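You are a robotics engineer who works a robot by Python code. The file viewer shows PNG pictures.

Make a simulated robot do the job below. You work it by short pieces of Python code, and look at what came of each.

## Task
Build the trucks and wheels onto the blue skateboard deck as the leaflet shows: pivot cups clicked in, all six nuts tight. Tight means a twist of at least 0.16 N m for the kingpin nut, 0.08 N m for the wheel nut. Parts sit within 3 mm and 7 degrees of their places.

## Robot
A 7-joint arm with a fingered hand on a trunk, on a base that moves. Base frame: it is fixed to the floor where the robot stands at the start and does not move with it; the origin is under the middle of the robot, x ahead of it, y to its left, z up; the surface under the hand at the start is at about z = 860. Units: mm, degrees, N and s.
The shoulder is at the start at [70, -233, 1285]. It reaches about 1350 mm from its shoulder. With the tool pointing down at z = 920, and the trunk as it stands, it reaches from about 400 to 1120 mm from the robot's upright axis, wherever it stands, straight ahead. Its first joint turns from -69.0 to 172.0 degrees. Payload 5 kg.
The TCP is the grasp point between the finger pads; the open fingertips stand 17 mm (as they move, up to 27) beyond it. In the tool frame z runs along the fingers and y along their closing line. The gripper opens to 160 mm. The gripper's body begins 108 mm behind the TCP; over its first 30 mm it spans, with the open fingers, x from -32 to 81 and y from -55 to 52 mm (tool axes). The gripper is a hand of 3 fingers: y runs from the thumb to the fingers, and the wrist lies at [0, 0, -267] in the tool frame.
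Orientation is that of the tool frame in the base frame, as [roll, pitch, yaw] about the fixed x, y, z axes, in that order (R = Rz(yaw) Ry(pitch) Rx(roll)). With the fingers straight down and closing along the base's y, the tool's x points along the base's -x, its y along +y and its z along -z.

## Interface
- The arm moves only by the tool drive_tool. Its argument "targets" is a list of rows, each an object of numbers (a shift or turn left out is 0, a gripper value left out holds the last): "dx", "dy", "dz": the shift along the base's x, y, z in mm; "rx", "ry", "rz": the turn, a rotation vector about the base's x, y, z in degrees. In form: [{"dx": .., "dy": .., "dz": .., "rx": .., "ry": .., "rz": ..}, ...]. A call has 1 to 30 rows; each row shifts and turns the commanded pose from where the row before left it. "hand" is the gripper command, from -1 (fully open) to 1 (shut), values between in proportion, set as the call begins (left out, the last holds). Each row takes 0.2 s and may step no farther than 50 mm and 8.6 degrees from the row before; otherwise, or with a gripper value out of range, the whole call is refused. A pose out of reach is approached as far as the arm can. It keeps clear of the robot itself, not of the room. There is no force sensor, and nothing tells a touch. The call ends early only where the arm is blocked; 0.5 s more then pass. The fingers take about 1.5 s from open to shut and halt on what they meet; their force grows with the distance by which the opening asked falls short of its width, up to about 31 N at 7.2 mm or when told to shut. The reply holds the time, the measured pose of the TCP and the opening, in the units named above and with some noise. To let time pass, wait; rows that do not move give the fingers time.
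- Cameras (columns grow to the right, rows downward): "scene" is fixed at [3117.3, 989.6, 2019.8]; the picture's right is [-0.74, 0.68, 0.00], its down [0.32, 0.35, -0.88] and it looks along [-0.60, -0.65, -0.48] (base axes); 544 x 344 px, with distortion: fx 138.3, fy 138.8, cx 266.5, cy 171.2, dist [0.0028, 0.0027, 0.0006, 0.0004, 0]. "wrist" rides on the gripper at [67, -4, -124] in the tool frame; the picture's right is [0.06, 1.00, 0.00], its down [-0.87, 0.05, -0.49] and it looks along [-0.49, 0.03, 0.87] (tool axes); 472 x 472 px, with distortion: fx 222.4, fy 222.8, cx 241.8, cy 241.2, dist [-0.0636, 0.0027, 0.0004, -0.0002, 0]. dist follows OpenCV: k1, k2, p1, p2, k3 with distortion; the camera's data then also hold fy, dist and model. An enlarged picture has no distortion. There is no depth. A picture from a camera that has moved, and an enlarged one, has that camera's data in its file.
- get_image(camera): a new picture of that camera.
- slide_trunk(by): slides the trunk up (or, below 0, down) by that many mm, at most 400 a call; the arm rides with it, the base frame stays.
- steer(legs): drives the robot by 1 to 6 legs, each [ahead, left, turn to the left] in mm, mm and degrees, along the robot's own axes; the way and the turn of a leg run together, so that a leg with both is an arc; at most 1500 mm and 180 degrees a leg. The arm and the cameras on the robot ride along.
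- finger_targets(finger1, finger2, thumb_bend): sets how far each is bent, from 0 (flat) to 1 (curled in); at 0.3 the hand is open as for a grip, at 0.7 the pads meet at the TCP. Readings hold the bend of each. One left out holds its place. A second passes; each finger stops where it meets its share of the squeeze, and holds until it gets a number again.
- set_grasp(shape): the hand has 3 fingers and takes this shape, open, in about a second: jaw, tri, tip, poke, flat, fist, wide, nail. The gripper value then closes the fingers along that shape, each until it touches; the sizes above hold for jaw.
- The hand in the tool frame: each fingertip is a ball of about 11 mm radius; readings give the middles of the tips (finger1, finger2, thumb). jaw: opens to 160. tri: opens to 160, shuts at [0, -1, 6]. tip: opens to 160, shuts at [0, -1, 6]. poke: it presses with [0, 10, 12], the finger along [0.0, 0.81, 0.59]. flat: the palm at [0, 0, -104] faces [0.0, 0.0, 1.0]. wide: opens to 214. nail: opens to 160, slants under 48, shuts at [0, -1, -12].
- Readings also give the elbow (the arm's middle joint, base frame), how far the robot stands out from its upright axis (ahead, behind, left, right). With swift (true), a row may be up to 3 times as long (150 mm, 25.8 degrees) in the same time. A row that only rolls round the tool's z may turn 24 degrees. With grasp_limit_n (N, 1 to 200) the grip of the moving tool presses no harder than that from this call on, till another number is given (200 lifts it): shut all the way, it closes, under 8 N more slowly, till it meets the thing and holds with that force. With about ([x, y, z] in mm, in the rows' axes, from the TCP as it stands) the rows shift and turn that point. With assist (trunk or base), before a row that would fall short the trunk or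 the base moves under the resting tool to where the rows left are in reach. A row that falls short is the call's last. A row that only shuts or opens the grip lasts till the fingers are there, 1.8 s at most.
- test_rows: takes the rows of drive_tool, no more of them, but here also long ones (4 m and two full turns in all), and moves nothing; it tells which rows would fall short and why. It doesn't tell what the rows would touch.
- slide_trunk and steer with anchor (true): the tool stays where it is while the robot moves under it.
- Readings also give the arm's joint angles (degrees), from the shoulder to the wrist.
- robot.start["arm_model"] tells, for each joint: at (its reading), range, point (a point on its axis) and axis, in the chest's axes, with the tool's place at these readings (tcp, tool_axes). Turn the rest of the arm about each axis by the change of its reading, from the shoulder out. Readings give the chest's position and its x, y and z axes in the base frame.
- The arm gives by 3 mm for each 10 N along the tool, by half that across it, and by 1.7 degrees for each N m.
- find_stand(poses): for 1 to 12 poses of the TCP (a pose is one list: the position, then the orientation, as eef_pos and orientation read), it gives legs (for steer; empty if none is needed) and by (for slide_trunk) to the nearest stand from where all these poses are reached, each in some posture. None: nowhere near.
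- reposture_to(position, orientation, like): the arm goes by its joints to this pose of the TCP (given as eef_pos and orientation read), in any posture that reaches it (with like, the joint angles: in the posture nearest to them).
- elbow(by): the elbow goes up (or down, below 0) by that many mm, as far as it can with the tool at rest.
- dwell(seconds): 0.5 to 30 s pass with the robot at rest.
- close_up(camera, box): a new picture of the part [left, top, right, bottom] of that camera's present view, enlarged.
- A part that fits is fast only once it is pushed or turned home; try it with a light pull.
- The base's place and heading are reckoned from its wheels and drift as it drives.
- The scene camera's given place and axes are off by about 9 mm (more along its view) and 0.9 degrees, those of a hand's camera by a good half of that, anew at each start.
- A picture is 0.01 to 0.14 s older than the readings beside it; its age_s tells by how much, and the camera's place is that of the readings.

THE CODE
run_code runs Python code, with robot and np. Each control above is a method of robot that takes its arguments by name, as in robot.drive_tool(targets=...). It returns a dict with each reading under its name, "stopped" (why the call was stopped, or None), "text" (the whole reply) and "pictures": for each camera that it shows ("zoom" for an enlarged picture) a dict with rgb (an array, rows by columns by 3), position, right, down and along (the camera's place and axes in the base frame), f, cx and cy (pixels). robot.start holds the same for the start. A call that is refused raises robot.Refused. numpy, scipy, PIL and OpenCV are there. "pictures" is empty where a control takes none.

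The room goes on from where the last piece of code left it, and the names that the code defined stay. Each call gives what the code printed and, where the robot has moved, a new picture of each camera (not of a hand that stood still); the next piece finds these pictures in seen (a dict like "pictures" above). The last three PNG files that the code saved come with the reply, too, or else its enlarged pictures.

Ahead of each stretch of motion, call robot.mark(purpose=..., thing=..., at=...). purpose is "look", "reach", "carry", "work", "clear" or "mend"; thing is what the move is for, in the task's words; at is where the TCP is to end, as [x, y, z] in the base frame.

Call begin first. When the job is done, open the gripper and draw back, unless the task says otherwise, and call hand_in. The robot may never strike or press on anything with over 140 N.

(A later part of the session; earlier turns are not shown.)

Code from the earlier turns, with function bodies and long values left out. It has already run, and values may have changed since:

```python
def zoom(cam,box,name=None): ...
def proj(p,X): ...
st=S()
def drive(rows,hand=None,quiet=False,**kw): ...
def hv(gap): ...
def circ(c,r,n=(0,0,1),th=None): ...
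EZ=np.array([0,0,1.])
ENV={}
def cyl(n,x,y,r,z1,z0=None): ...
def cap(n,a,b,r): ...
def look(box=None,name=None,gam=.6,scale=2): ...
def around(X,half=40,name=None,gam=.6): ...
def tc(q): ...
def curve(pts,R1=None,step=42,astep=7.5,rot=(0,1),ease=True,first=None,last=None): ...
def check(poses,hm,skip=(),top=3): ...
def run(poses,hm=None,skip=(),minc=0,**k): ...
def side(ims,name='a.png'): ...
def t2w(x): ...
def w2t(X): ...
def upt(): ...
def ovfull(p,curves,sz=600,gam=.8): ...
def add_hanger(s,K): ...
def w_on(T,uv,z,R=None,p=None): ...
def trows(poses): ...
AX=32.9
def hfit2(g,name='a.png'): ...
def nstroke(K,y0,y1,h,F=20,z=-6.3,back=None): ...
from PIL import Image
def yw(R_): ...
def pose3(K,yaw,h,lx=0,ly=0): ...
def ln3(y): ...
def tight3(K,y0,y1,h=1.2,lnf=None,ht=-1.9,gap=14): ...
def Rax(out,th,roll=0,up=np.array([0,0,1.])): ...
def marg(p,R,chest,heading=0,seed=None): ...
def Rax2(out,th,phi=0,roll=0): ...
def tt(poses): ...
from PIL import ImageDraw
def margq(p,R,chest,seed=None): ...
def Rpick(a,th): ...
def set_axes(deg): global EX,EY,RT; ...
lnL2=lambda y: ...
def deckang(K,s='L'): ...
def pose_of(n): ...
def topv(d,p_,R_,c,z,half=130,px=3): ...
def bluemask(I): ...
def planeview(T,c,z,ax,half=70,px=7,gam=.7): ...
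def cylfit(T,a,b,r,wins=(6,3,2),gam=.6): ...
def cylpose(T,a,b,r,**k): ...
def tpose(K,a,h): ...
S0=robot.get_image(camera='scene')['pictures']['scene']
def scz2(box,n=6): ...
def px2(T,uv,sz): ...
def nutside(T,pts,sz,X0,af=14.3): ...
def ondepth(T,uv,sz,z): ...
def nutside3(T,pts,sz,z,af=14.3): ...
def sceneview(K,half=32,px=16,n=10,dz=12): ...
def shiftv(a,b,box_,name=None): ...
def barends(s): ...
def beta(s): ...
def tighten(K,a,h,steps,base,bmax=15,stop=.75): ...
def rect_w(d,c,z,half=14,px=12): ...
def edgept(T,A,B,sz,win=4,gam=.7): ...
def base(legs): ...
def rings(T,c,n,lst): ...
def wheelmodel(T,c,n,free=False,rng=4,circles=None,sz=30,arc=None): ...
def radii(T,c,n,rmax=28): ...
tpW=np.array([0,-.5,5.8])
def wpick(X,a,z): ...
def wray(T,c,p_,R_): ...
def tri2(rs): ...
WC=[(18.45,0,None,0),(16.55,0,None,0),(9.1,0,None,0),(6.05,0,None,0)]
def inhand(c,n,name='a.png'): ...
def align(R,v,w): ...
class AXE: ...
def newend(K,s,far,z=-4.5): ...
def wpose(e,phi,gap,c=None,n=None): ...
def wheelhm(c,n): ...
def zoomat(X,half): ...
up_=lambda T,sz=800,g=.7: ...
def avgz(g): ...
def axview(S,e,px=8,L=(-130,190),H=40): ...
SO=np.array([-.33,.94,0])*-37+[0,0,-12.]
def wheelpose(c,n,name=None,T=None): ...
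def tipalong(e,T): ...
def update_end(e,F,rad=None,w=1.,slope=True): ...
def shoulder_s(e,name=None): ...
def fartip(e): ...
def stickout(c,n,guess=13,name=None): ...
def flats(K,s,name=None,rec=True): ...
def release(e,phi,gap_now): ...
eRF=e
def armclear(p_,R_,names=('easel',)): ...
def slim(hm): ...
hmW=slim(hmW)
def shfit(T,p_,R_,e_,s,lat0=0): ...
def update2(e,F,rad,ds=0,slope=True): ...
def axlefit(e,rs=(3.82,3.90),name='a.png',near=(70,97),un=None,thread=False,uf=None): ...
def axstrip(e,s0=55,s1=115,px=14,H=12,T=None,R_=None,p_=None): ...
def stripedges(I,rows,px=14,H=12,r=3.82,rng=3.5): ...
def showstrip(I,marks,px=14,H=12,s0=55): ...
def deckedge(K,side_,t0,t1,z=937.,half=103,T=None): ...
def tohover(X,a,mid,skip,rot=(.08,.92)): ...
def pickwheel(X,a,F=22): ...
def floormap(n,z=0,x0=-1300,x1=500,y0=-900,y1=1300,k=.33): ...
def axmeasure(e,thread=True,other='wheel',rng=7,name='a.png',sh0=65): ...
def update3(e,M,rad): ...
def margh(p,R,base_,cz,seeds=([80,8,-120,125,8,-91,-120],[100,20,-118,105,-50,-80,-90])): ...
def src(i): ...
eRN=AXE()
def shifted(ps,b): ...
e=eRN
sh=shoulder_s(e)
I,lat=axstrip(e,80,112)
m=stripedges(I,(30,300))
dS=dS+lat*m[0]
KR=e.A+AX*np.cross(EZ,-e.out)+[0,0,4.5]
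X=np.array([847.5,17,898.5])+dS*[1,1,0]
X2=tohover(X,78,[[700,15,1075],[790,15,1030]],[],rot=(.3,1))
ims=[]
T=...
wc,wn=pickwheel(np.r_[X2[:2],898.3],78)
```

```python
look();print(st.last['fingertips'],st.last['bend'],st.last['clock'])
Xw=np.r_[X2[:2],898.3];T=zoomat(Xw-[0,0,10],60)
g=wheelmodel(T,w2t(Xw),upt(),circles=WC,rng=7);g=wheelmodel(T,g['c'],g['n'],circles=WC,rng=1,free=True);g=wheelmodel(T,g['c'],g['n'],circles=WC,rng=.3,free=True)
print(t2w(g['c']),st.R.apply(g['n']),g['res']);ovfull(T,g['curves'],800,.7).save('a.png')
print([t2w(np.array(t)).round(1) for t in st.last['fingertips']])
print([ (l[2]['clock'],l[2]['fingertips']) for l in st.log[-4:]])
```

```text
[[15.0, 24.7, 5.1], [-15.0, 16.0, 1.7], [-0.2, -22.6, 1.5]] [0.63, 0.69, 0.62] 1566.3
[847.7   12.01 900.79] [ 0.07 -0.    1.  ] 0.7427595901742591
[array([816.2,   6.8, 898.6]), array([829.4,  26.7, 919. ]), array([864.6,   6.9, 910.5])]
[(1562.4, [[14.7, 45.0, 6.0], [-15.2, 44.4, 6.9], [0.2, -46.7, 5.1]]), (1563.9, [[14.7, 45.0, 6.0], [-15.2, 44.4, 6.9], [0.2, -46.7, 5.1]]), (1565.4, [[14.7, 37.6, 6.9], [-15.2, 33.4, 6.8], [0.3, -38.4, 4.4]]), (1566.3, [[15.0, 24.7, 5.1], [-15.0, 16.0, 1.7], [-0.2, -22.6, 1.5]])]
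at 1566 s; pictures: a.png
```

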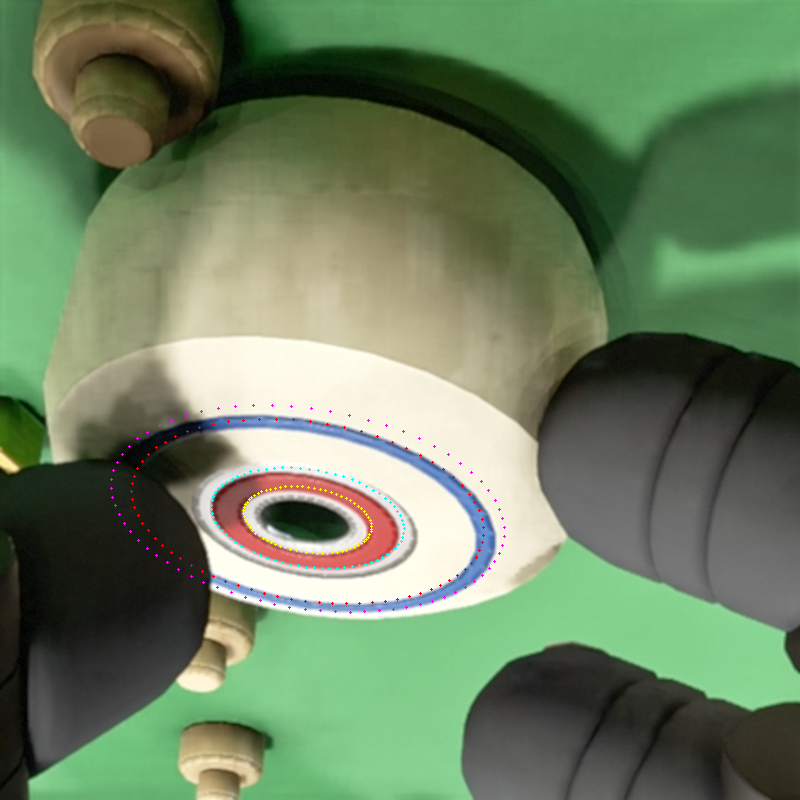

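```python
robot.mark(purpose='mend',thing='wheel',at=list(map(float,wpick(X2,78,887)[0])))
drive([dict(dz=2),dict(dz=0)],hand=hv(72),quiet=True);look();print(st.last['fingertips'],st.last['clock'])
T=zoomat(Xw-[0,0,10],60);g=wheelmodel(T,w2t(Xw),upt(),circles=WC,rng=9);g=wheelmodel(T,g['c'],upt(),circles=WC,rng=.5);X3=t2w(g['c']);print(X3,round(g['res'],2),w_on(T,proj(T,g['c']),898.3));ovfull(T,g['curves'],700,.7).save('a.png')
print(tpW)
```

```text
[[15.3, 45.9, 6.4], [-14.7, 45.8, 6.0], [-0.2, -47.9, 4.3]] 1567.2
[844.47  14.79 898.38] 0.4 [844.5   14.91 898.3 ]
[ 0.  -0.5  5.8]
at 1567 s; pictures: scene, wrist, a.png
```

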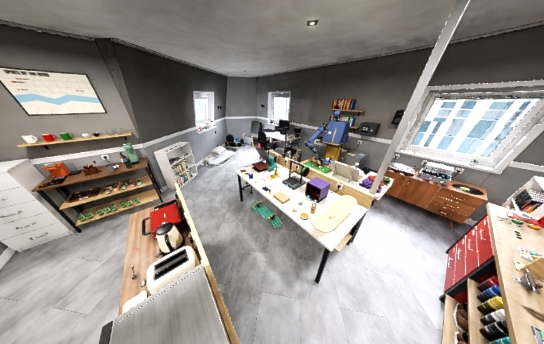

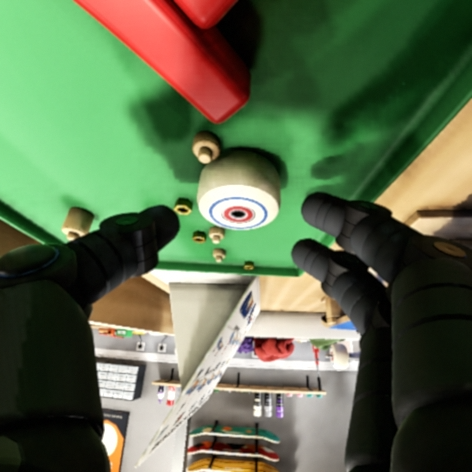

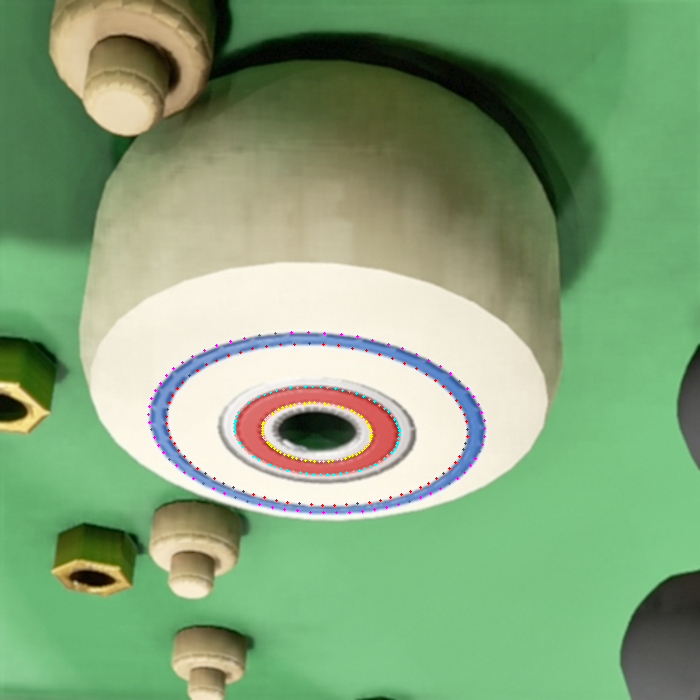

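```python
for l in st.log[-75:]:
    r_=l[2];t_=r_['fingertips']
    if 28<t_[0][1]<40 and r_['shape']=='jaw' and l[0][2]<925: print(r_['clock'],l[0].round(1),t_)
z=898.3-32+20.6;cyl('wheelA',X3[0],X3[1],27,901)
run([wpick(X3,78,z+d) for d in(14,6,2,0,0)],hmW,['floor','bench','wheelA'],minc=0)
drive([dict(dz=0)],hand=1,grasp_limit_n=22,quiet=True);print(st.last['fingertips'],st.last['clock'])
drive([dict(dz=0),dict(dz=0)],quiet=True);look();print(st.last['fingertips'],st.last['clock'])
wc,wn=wheelpose(np.array([-6.6,2.8,-2.6]),np.array([-.585,.02,-.811]),'a.png')
```

```text
1483.2 [ 969.1 -199.3  890.9] [[15.0, 36.1, 4.3], [-15.0, 32.5, 6.1], [-0.4, -32.5, 4.3]]
1484.1 [ 969.1 -199.3  910.9] [[15.2, 35.7, 5.3], [-14.4, 33.2, 7.2], [-0.1, -32.9, 3.6]]
1501.9 [1001.6 -116.   892.2] [[14.9, 35.2, 4.6], [-15.8, 32.9, 6.4], [0.1, -32.7, 3.5]]
1502.8 [1001.6 -116.   912.2] [[15.0, 34.0, 6.4], [-15.8, 32.9, 6.4], [0.1, -32.7, 3.5]]
1524.5 [836.8 113.3 891.6] [[15.4, 35.4, 4.8], [-14.6, 32.1, 5.8], [-0.1, -33.0, 3.9]]
1525.4 [836.8 113.3 911.6] [[15.4, 35.4, 4.8], [-14.8, 32.5, 7.0], [-0.1, -33.0, 3.9]]
1565.4 [842.3  10.6 891.6] [[14.7, 37.6, 6.9], [-15.2, 33.4, 6.8], [0.3, -38.4, 4.4]]
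clear [(13.5, 'peg1', 'th2', 3), (17.4, 'wallN', 'f11', 3), (21.1, 'peg2', 'th2', 3)] 5
t 1568.7 cmd [843.28  11.56 891.59] meas-cmd [ 2.6  -3.96  3.3 ] rot [ 0.05  0.19 -0.24] gap 71.8 q [56, 9, -54, 68, -69, -21, -44] 
[[15.1, 36.9, 7.5], [-14.1, 33.1, 7.1], [0.4, -39.8, 5.2]] 1570.4
[[14.6, 30.5, 5.8], [-15.7, 30.0, 6.2], [0.2, -34.7, 4.2]] 1571.6
wheel: rings [-5.78  1.31 -4.76] sides [-5.96  1.43 -4.14] axis [-0.58  0.04 -0.81] 1.32 1.33
at 1572 s; pictures: scene, wrist, a.png
```

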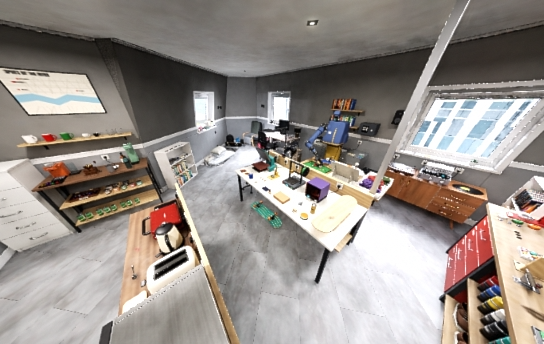

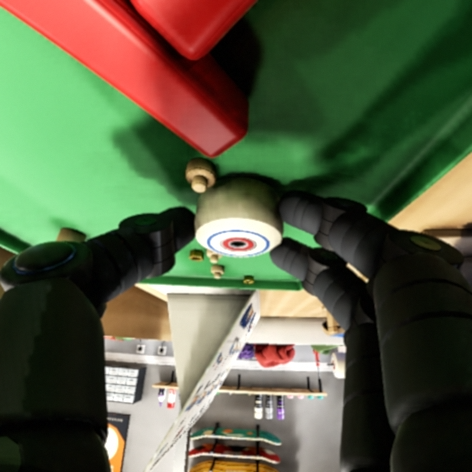

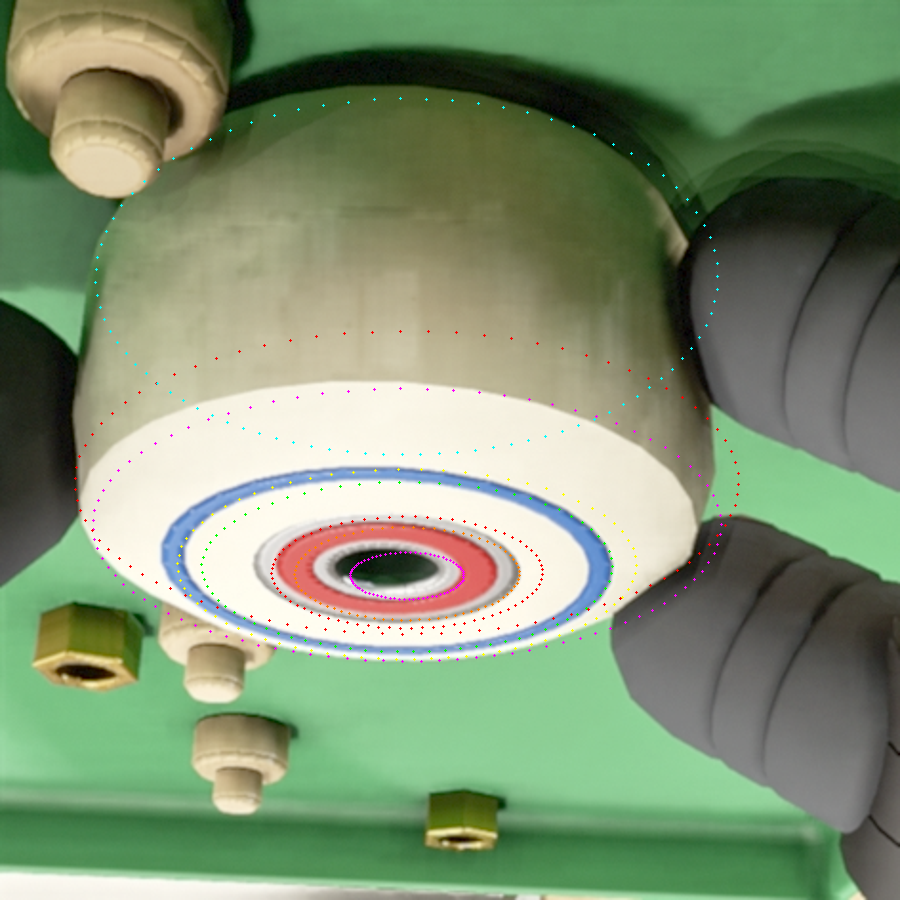

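```python
robot.mark(purpose='carry',thing='wheel',at=list(map(float,wpose(eRN,45,-46,np.array([-6,0,-3.]),np.array([-.585,.02,-.811]))[0])))
drive([dict(dz=6),dict(dz=14)],quiet=True);look();print(st.last['fingertips'])
T=tc(around(t2w([0,0,6]),62));g=wheelmodel(T,np.array([-6,0,-3.]),np.array([-.585,.02,-.811]),circles=WC,rng=5)
wc,wn=wheelpose(g['c'],np.array([-.585,.02,-.811]),'a.png');wc,wn=wheelpose(wc,wn,'a.png')
```

```text
[[14.6, 30.5, 5.8], [-15.7, 30.0, 6.2], [0.2, -34.7, 4.2]]
wheel: rings [-6.66 -0.35 -2.01] sides [-6.91 -0.36 -1.75] axis [-0.58  0.02 -0.81] 0.57 0.38
wheel: rings [-6.66 -0.35 -2.01] sides [-6.91 -0.36 -1.75] axis [-0.58  0.02 -0.81] 0.58 0.36
at 1573 s; pictures: scene, wrist, a.png
```

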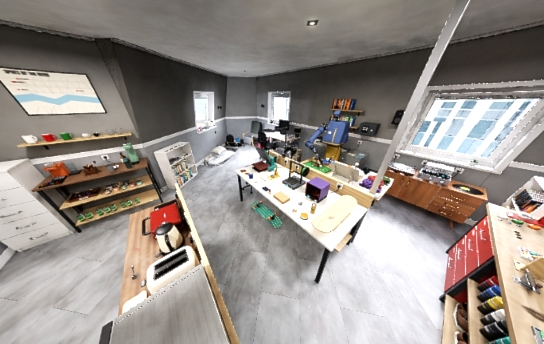

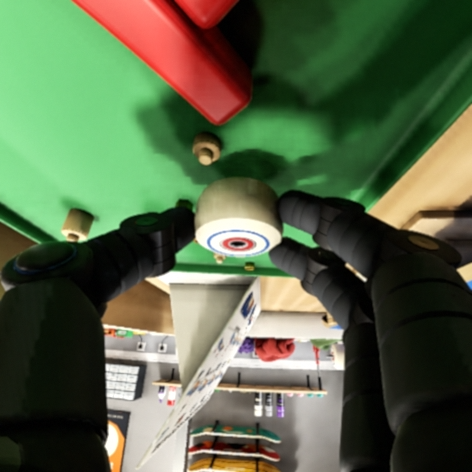

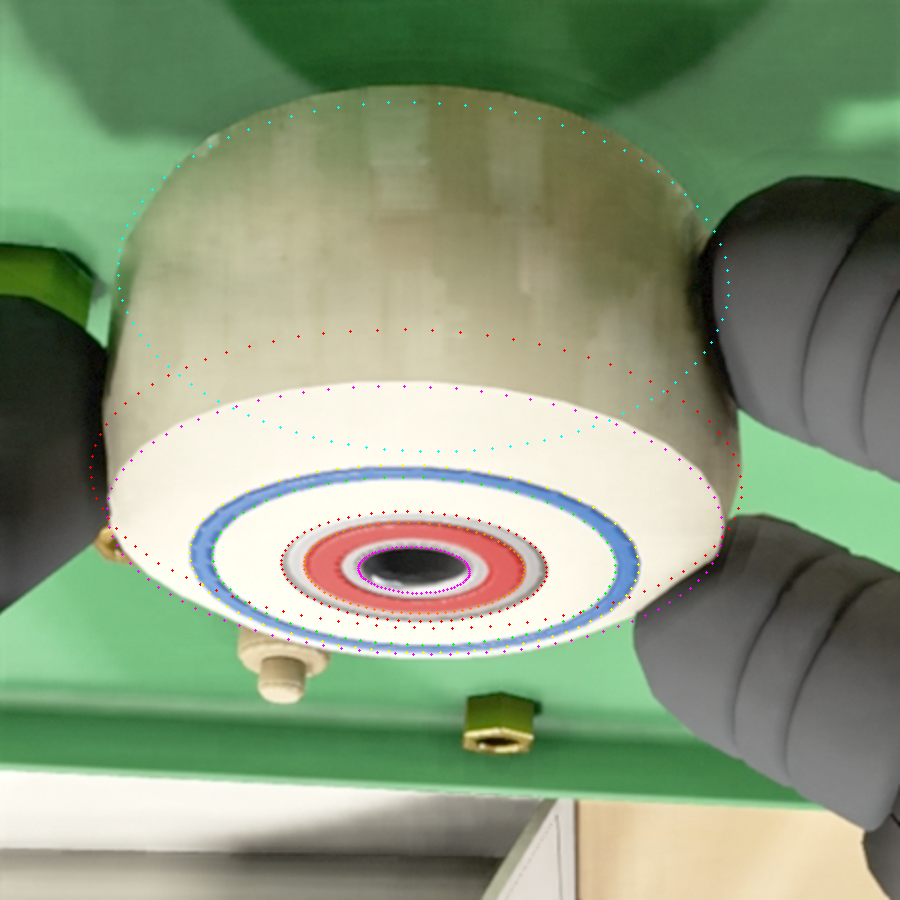

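```python
if 'wheelA' in ENV: del ENV['wheelA']
hmWW=slim(wheelhm(wc,wn));e=eRN;PH=42;add_hanger('R',KR);cap('wheelRF',e.A-e.out*81,e.A-e.out*81.1,29)
P1=wpose(e,PH,24);print(P1[0])
good=None
for mid,rot in (([[790,-5,1050],[600,-20,1085],P1[0]+[20,-50,50]],(.08,.55)),([[800,-10,1040],[600,-40,1075],P1[0]+[20,-60,45]],(.08,.5)),([[820,-10,1040],[600,-40,1075],P1[0]+[20,-60,45]],(.05,.4))):
    ps=curve([st.p+[0,0,45]]+mid+[P1[0]],P1[1],step=46,astep=8.2,rot=rot,first=12,last=6);c=check(ps,hmWW,['floor']);t=trows(ps+[wpose(e,PH,-47)]);print(len(ps),c,t[:120])
    if good is None and t.startswith('every') and c[0][0]>8: good=ps
if good:
    run(good+[good[-1]],hmWW,['floor'],minc=8)
    p=zoom('wrist',[110,0,380,280]);T=tc(p);ovfull(T,[proj(T,np.array([w2t(e.A+e.out*s) for s in(111.5,65,0,-65,-111.5)]))],900,.7).save('a.png')
```

```text
[419.47  60.18 996.27]
22 [(15.5, 'peg1', 'part', 0), (18.8, 'peg2', 'part', 0), (21.1, 'haxleR', 'part', 20)] would fall short: row 16, 17, 18, 19, 20, 21, 22, 23 (row 16: joint 2, 5 at its end (1 is at the shoulder); short by 10.
23 [(15.5, 'peg1', 'part', 0), (18.7, 'peg2', 'part', 0), (21.5, 'haxleR', 'part', 21)] every row is in reach
fingertips at the last pose, as now bent (base frame): [[504.0, 23.0, 981.0], [487.0, 41.0, 964.0]
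24 [(15.5, 'peg1', 'part', 0), (18.8, 'peg2', 'part', 0), (21.5, 'haxleR', 'part', 22)] every row is in reach
fingertips at the last pose, as now bent (base frame): [[504.0, 23.0, 981.0], [487.0, 41.0, 964.0]
clear [(15.5, 'peg1', 'part', 0), (18.7, 'peg2', 'part', 0), (21.5, 'haxleR', 'part', 21)] 24
t 1578.5 cmd [419.47  60.18 996.27] meas-cmd [ 1.92 -3.16  1.34] rot [ 0.43  0.08 -0.19] gap 44.1 q [39, 6, -85, 128, -65, -111, -91]
at 1578 s; pictures: scene, wrist, a.png
```

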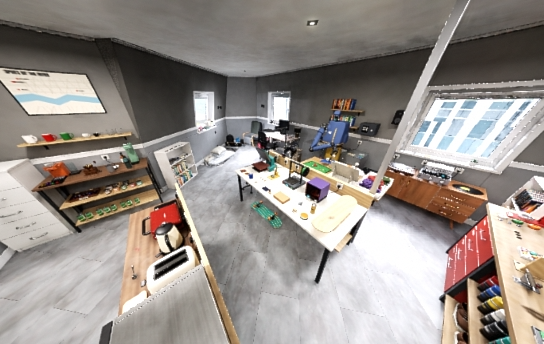

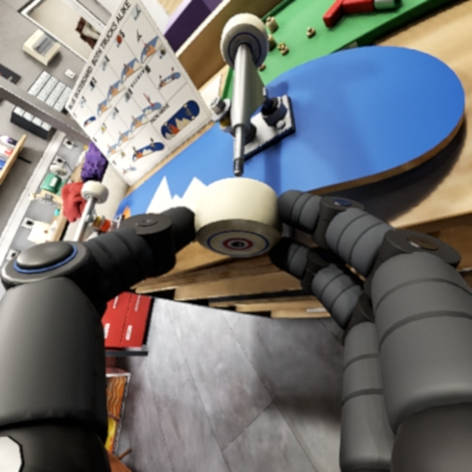

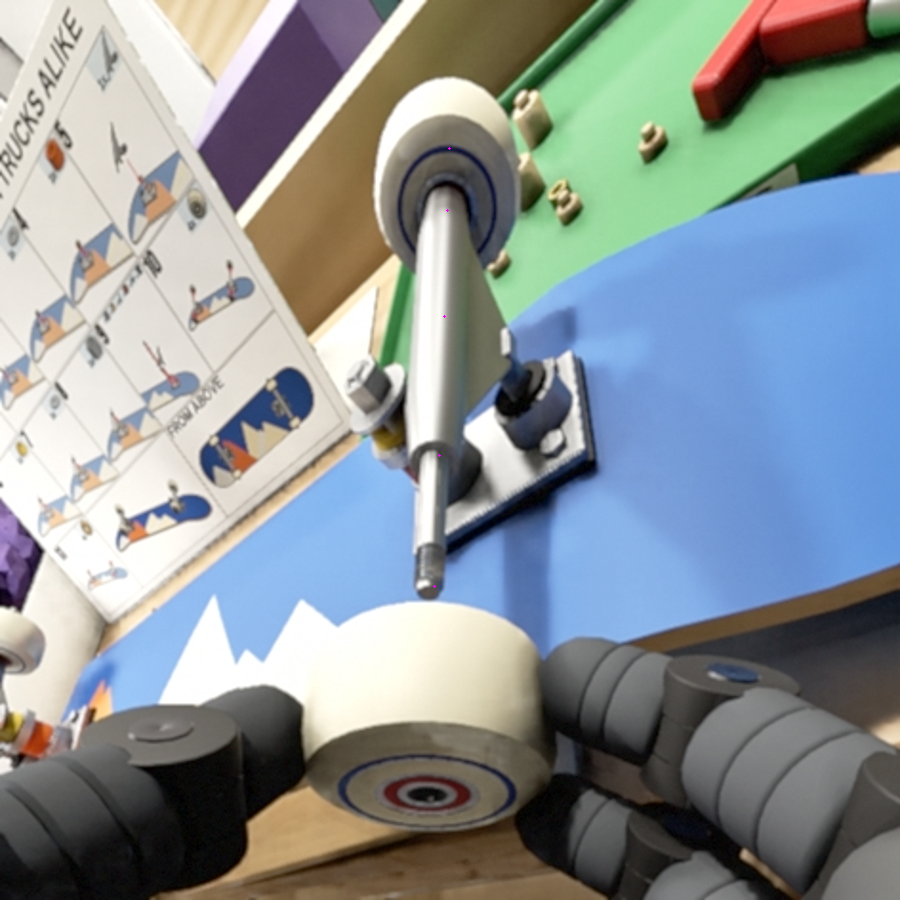

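```python
wc2,wn2=wheelpose(wc,wn,'b.png');M=axmeasure(e)
```

```text
wheel: rings [-6.96 -0.45 -1.59] sides [-7.23 -0.44 -1.04] axis [-0.59  0.03 -0.81] 0.62 1.22
strips (lat, half width) [(-1.7, 4.12), (-1.65, 4.0), (-1.45, 3.73)] -> toward camera [np.float64(9.62), np.float64(6.31), np.float64(-4.83)] shoulder [65.14 -1.18 -0.56] apparent s 68.0
other wheel [-69.6   -0.16  -2.59] 0.12
at 1578 s; pictures: b.png, a.png
```

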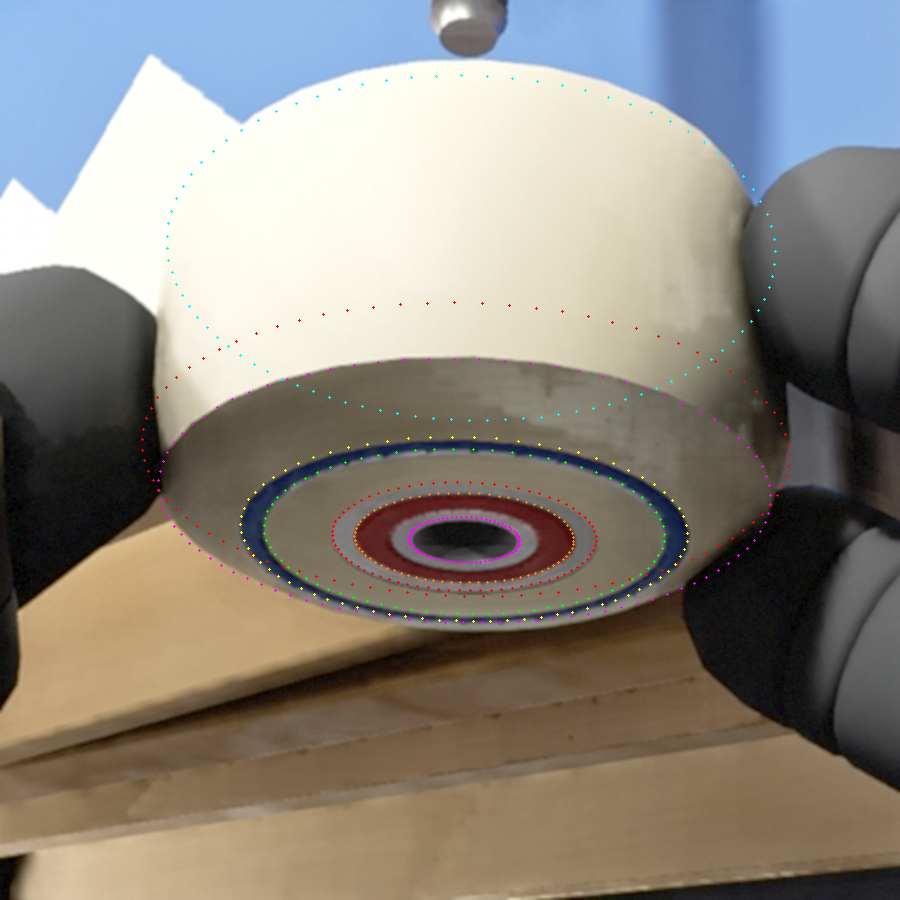

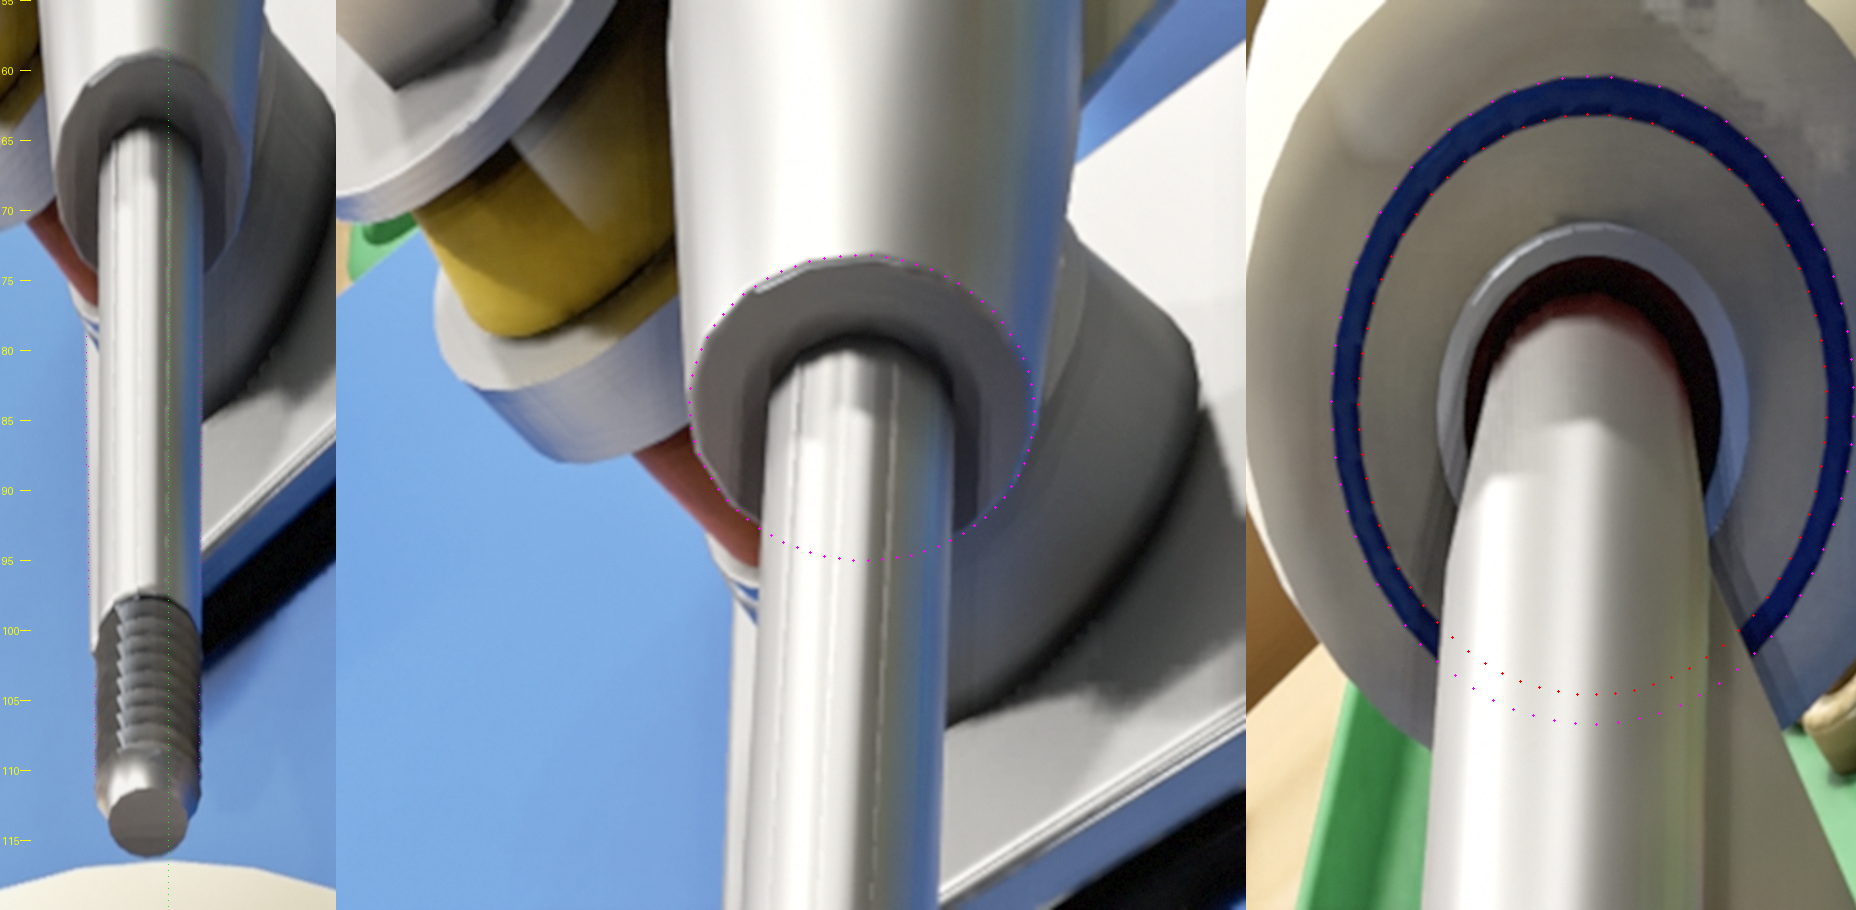

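```python
wc=np.array([-7.0,-.42,-1.5]);wn=(wn+wn2)/np.linalg.norm(wn+wn2)
M['m'][1]=(M['m'][1][0],(-1.36,3.8));update3(e,M,-1.0)
run([wpose(e,PH,g_) for g_ in(14,7,4,4)]);I,lat=axstrip(e,55,105);m=[((380,540),stripedges(I,(380,540)))];sh0=shoulder_s(e,'b.png');print(m,sh0);showstrip(I,m).save('a.png')
```

```text
axle [580.96  56.87 991.52] [-1.    0.05  0.01]
t 1579.3 cmd [438.84  61.01 996.58] meas-cmd [ 1.88 -3.76  1.6 ] rot [0.49 0.31 0.17] gap 44.1 q [40, 6, -84, 128, -65, -109, -92] 
[((380, 540), (np.float64(-0.0), np.float64(3.76)))] 64.62
at 1579 s; pictures: scene, wrist, b.png, a.png
```

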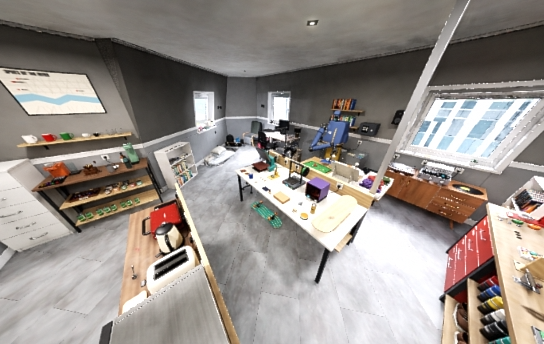

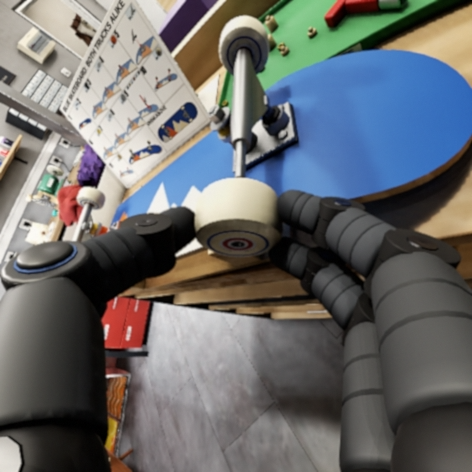

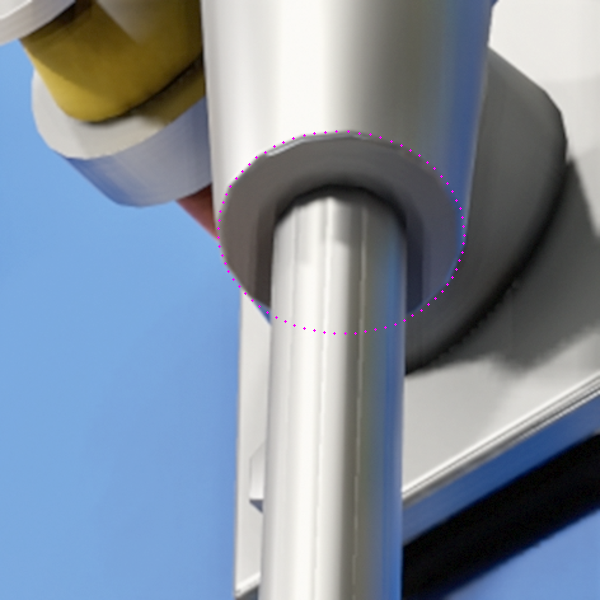

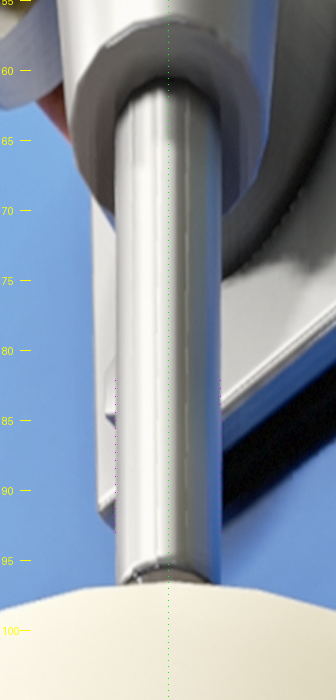

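```python
robot.mark(purpose='work',thing='wheel',at=list(map(float,wpose(e,PH,-46)[0])))
run([wpose(e,PH,g_) for g_ in(2,0,-2,-4.5,-4.5)]);sh1=shoulder_s(e);print('shoulder',sh1);wheelpose(wc,wn)
if sh1>sh0-1:
    run([wpose(e,PH,g_) for g_ in(-6.5,-8.5,-8.5)]);sh2=shoulder_s(e);print('shoulder',sh2);wheelpose(wc,wn)
I2,lat=axstrip(e,55,105);showstrip(I2,[]).save('a.png')
```

```text
t 1580.4 cmd [447.32  60.55 996.47] meas-cmd [-1.2  -3.45  3.25] rot [ 0.1   0.05 -0.25] gap 44.1 q [40, 6, -83, 127, -65, -108, -92] 
shoulder 64.1
wheel: rings [-7.06 -0.37 -1.89] sides [-7.32 -0.36 -1.34] axis [-0.58  0.02 -0.81] 0.59 1.05
t 1581.3 cmd [451.32  60.33 996.41] meas-cmd [-1.72 -3.12  1.98] rot [ 0.17  0.07 -0.25] gap 44.1 q [40, 6, -83, 127, -65, -108, -91] 
shoulder 60.42
wheel: rings [-7.05 -0.41 -1.98] sides [-7.31 -0.41 -1.46] axis [-0.58  0.03 -0.81] 0.61 1.08
at 1581 s; pictures: scene, wrist, a.png
```

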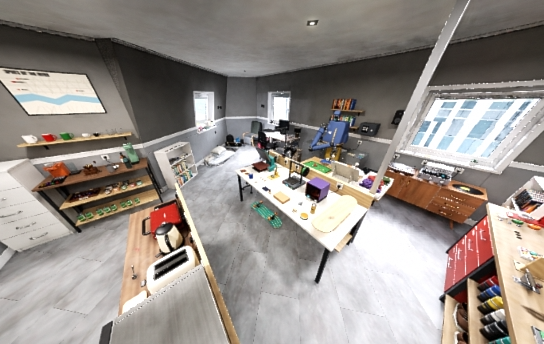

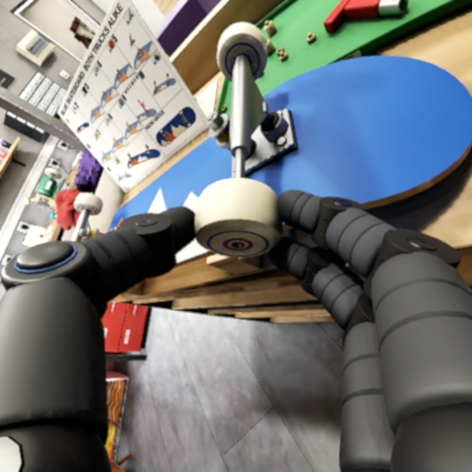

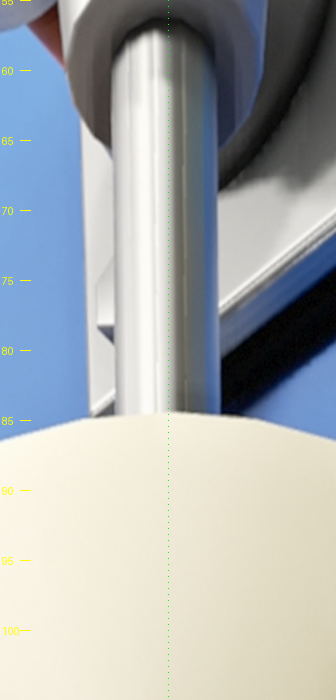

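```python
robot.mark(purpose='mend',thing='wheel',at=list(map(float,wpose(e,PH,-3.5)[0])))
run([wpose(e,PH,g_) for g_ in(-5,-3.5,-3.5)]);print('shoulder',shoulder_s(e))
uv=proj(S0,e.A+e.out*105+SO);S=scz2([uv[0]-9,uv[1]-6,uv[0]+9,uv[1]+6],12);im=Image.fromarray((255*(S['rgb'].clip(0,255)/255.)**.8).astype(np.uint8));im.resize((im.size[0]*2,im.size[1]*2),Image.BICUBIC).save('a.png');print(im.size)
```

```text
t 1582.1 cmd [446.33  60.6  996.48] meas-cmd [ 2.67 -4.1   2.11] rot [ 0.13 -0.06 -0.38] gap 44.1 q [40, 6, -84, 127, -65, -108, -92] 
shoulder 63.46
(544, 346)
at 1582 s; pictures: scene, wrist, a.png
```

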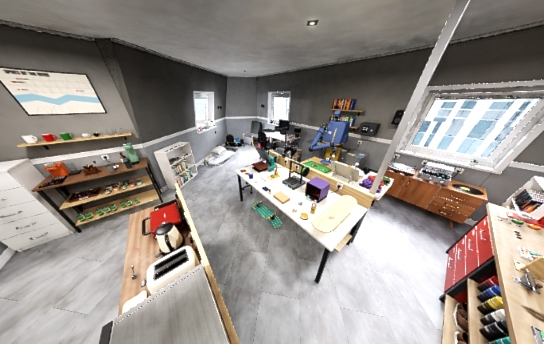

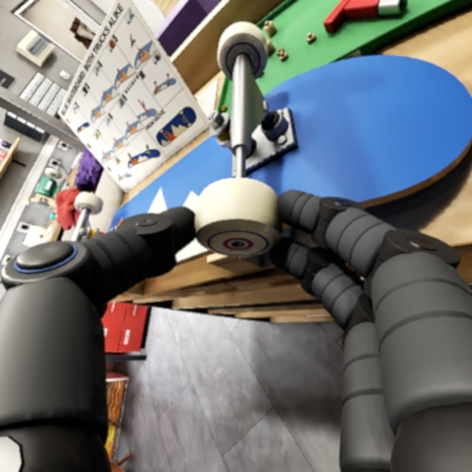

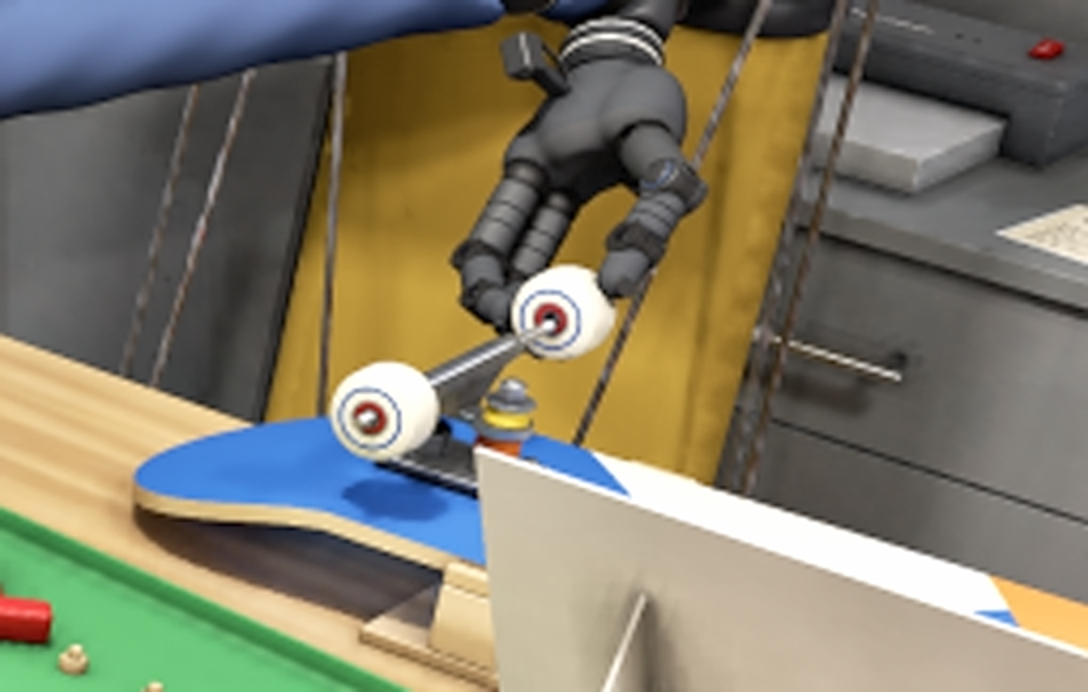

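```python
uv=proj(S0,e.A+e.out*20+SO);S=scz2([uv[0]-7,uv[1]-4.5,uv[0]+7,uv[1]+4.5],16)
I,nn,k=axview(S,e,px=10,L=(-150,190),H=36);print(nn,k,I.shape)
im=Image.fromarray(I);dr=ImageDraw.Draw(im);dr.line([(0,360),(im.size[0],360)],fill=(0,255,0));im.save('a.png')
def cen(I,x0,y0,r=120):
    F=I.astype(float);w=np.clip(F[...,0]-(F[...,1]+F[...,2])/2-25,0,None);Y,X_=np.mgrid[:I.shape[0],:I.shape[1]];w=w*((X_-x0)**2+(Y-y0)**2<r*r);return (w*X_).sum()/w.sum(),(w*Y).sum()/w.sum()
```

```text
[-0.03 -0.7   0.71] 0.5209478798585605 (720, 1772, 3)
at 1582 s; pictures: a.png
```

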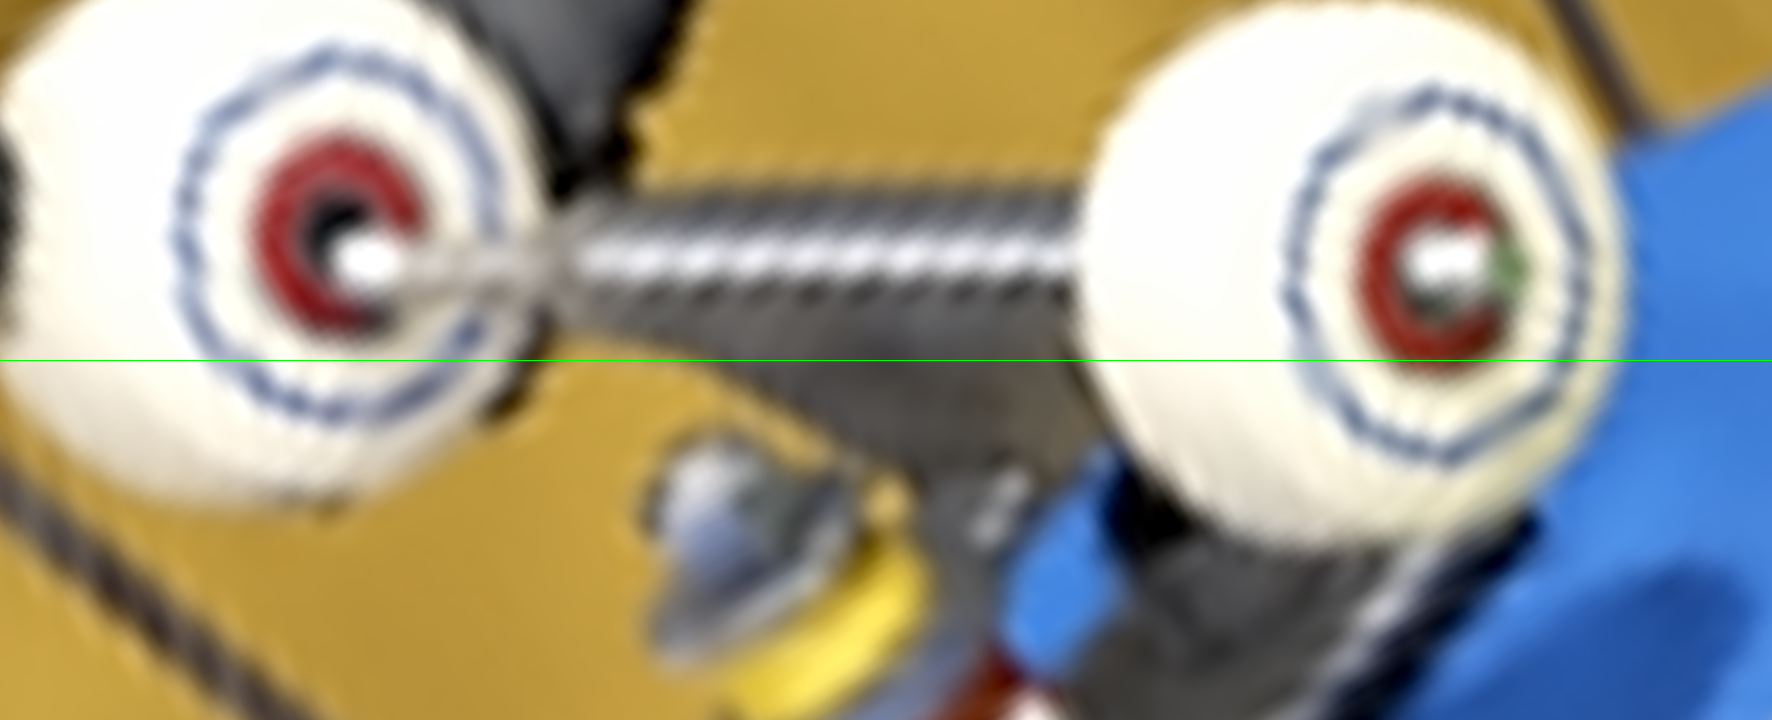

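```python
e.A=e.A-3.2*nn-5.5*e.out
run([wpose(e,PH,g_) for g_ in(2.5,2,1.5,1.5)]);print('shoulder',shoulder_s(e));I,lat=axstrip(e,55,105);print(stripedges(I,(300,480)))
uv=proj(S0,e.A+e.out*20+SO);S=scz2([uv[0]-7,uv[1]-4.5,uv[0]+7,uv[1]+4.5],16)
I,nn,k=axview(S,e,px=10,L=(-150,190),H=40);im=Image.fromarray(I);dr=ImageDraw.Draw(im);c1=cen(I,1460,280);c2=cen(I,350,270);print(c1,c2);dr.line([(0,c1[1]),(im.size[0],c1[1])],fill=(0,255,0));im.save('a.png')
```

```text
t 1583.0 cmd [446.92  62.83 994.2 ] meas-cmd [ 1.43 -4.13  2.55] rot [ 0.18 -0.05 -0.29] gap 44.1 q [40, 6, -84, 127, -65, -108, -91] 
shoulder 63.41
(np.float64(0.65), np.float64(3.62))
(np.float64(1395.838057778675), np.float64(275.46765894851694)) (np.float64(290.96474108338083), np.float64(271.14972034089254))
at 1583 s; pictures: scene, wrist, a.png
```

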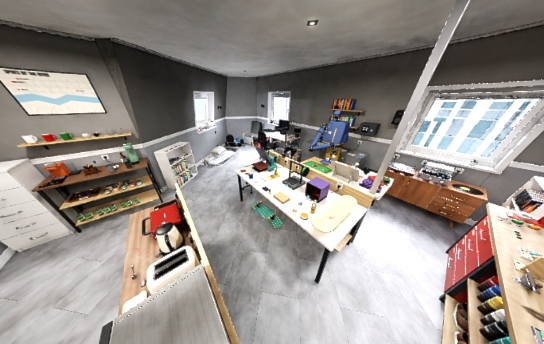

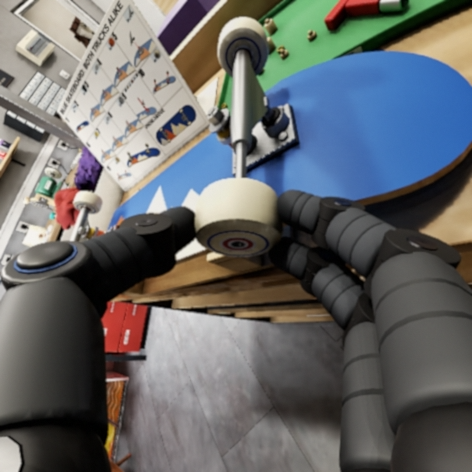

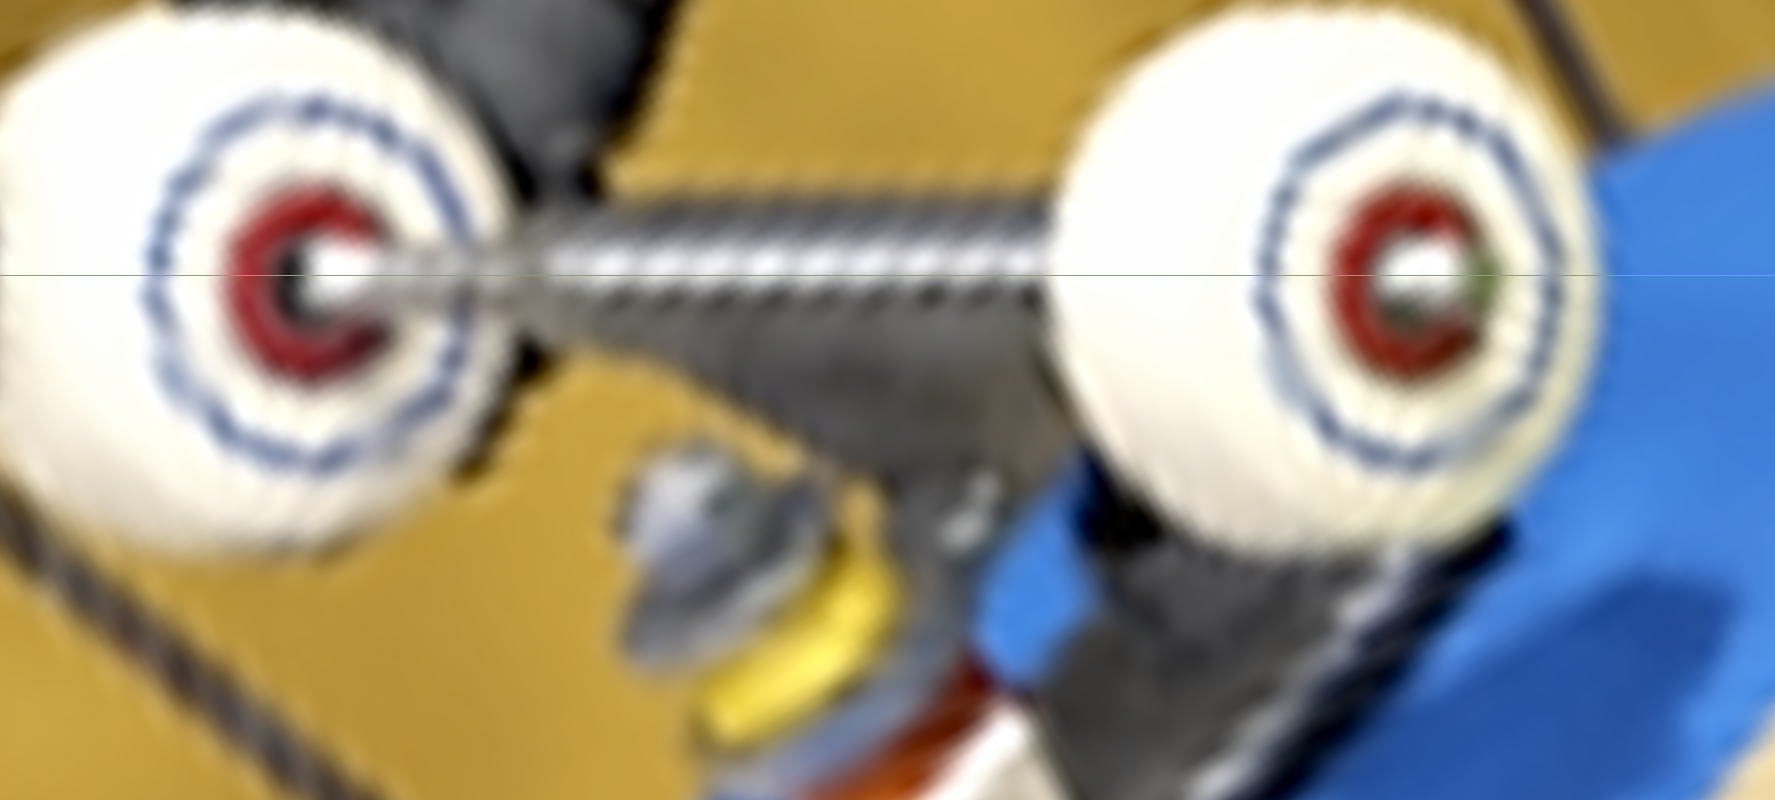

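```python
e.A=e.A+.5*nn+.5*lat-2.5*e.out
robot.mark(purpose='work',thing='wheel',at=list(map(float,wpose(e,PH,-46)[0])))
run([wpose(e,PH,g_) for g_ in(2,0,-2,-4.5,-4.5)]);sh1=shoulder_s(e);print('shoulder',sh1)
if sh1>64.8:
    run([wpose(e,PH,g_) for g_ in(-6.5,-8.5,-8.5)]);sh2=shoulder_s(e);print('shoulder',sh2)
    if sh2>sh1-1:
        e.A=e.A+e.out*(sh2-66.2);run([wpose(e,PH,g_) for g_ in(-12,-19,-27,-35,-41,-44,-44.5,-44.5)]);print('stick-out',stickout(wc,wn,13,'a.png'))
```

```text
t 1584.5 cmd [455.37  61.63 994.12] meas-cmd [ 2.05 -4.28  2.15] rot [ 0.14 -0.04 -0.36] gap 44.0 q [41, 6, -84, 126, -65, -108, -90] 
shoulder 67.55
t 1585.3 cmd [459.36  61.41 994.07] meas-cmd [ 1.44 -2.95  1.21] rot [ 0.06 -0.04 -0.4 ] gap 44.0 q [42, 6, -84, 126, -65, -107, -90] 
shoulder 66.03
at 1585 s; pictures: scene, wrist, 4956_zoom.png, 4961_zoom.png
```

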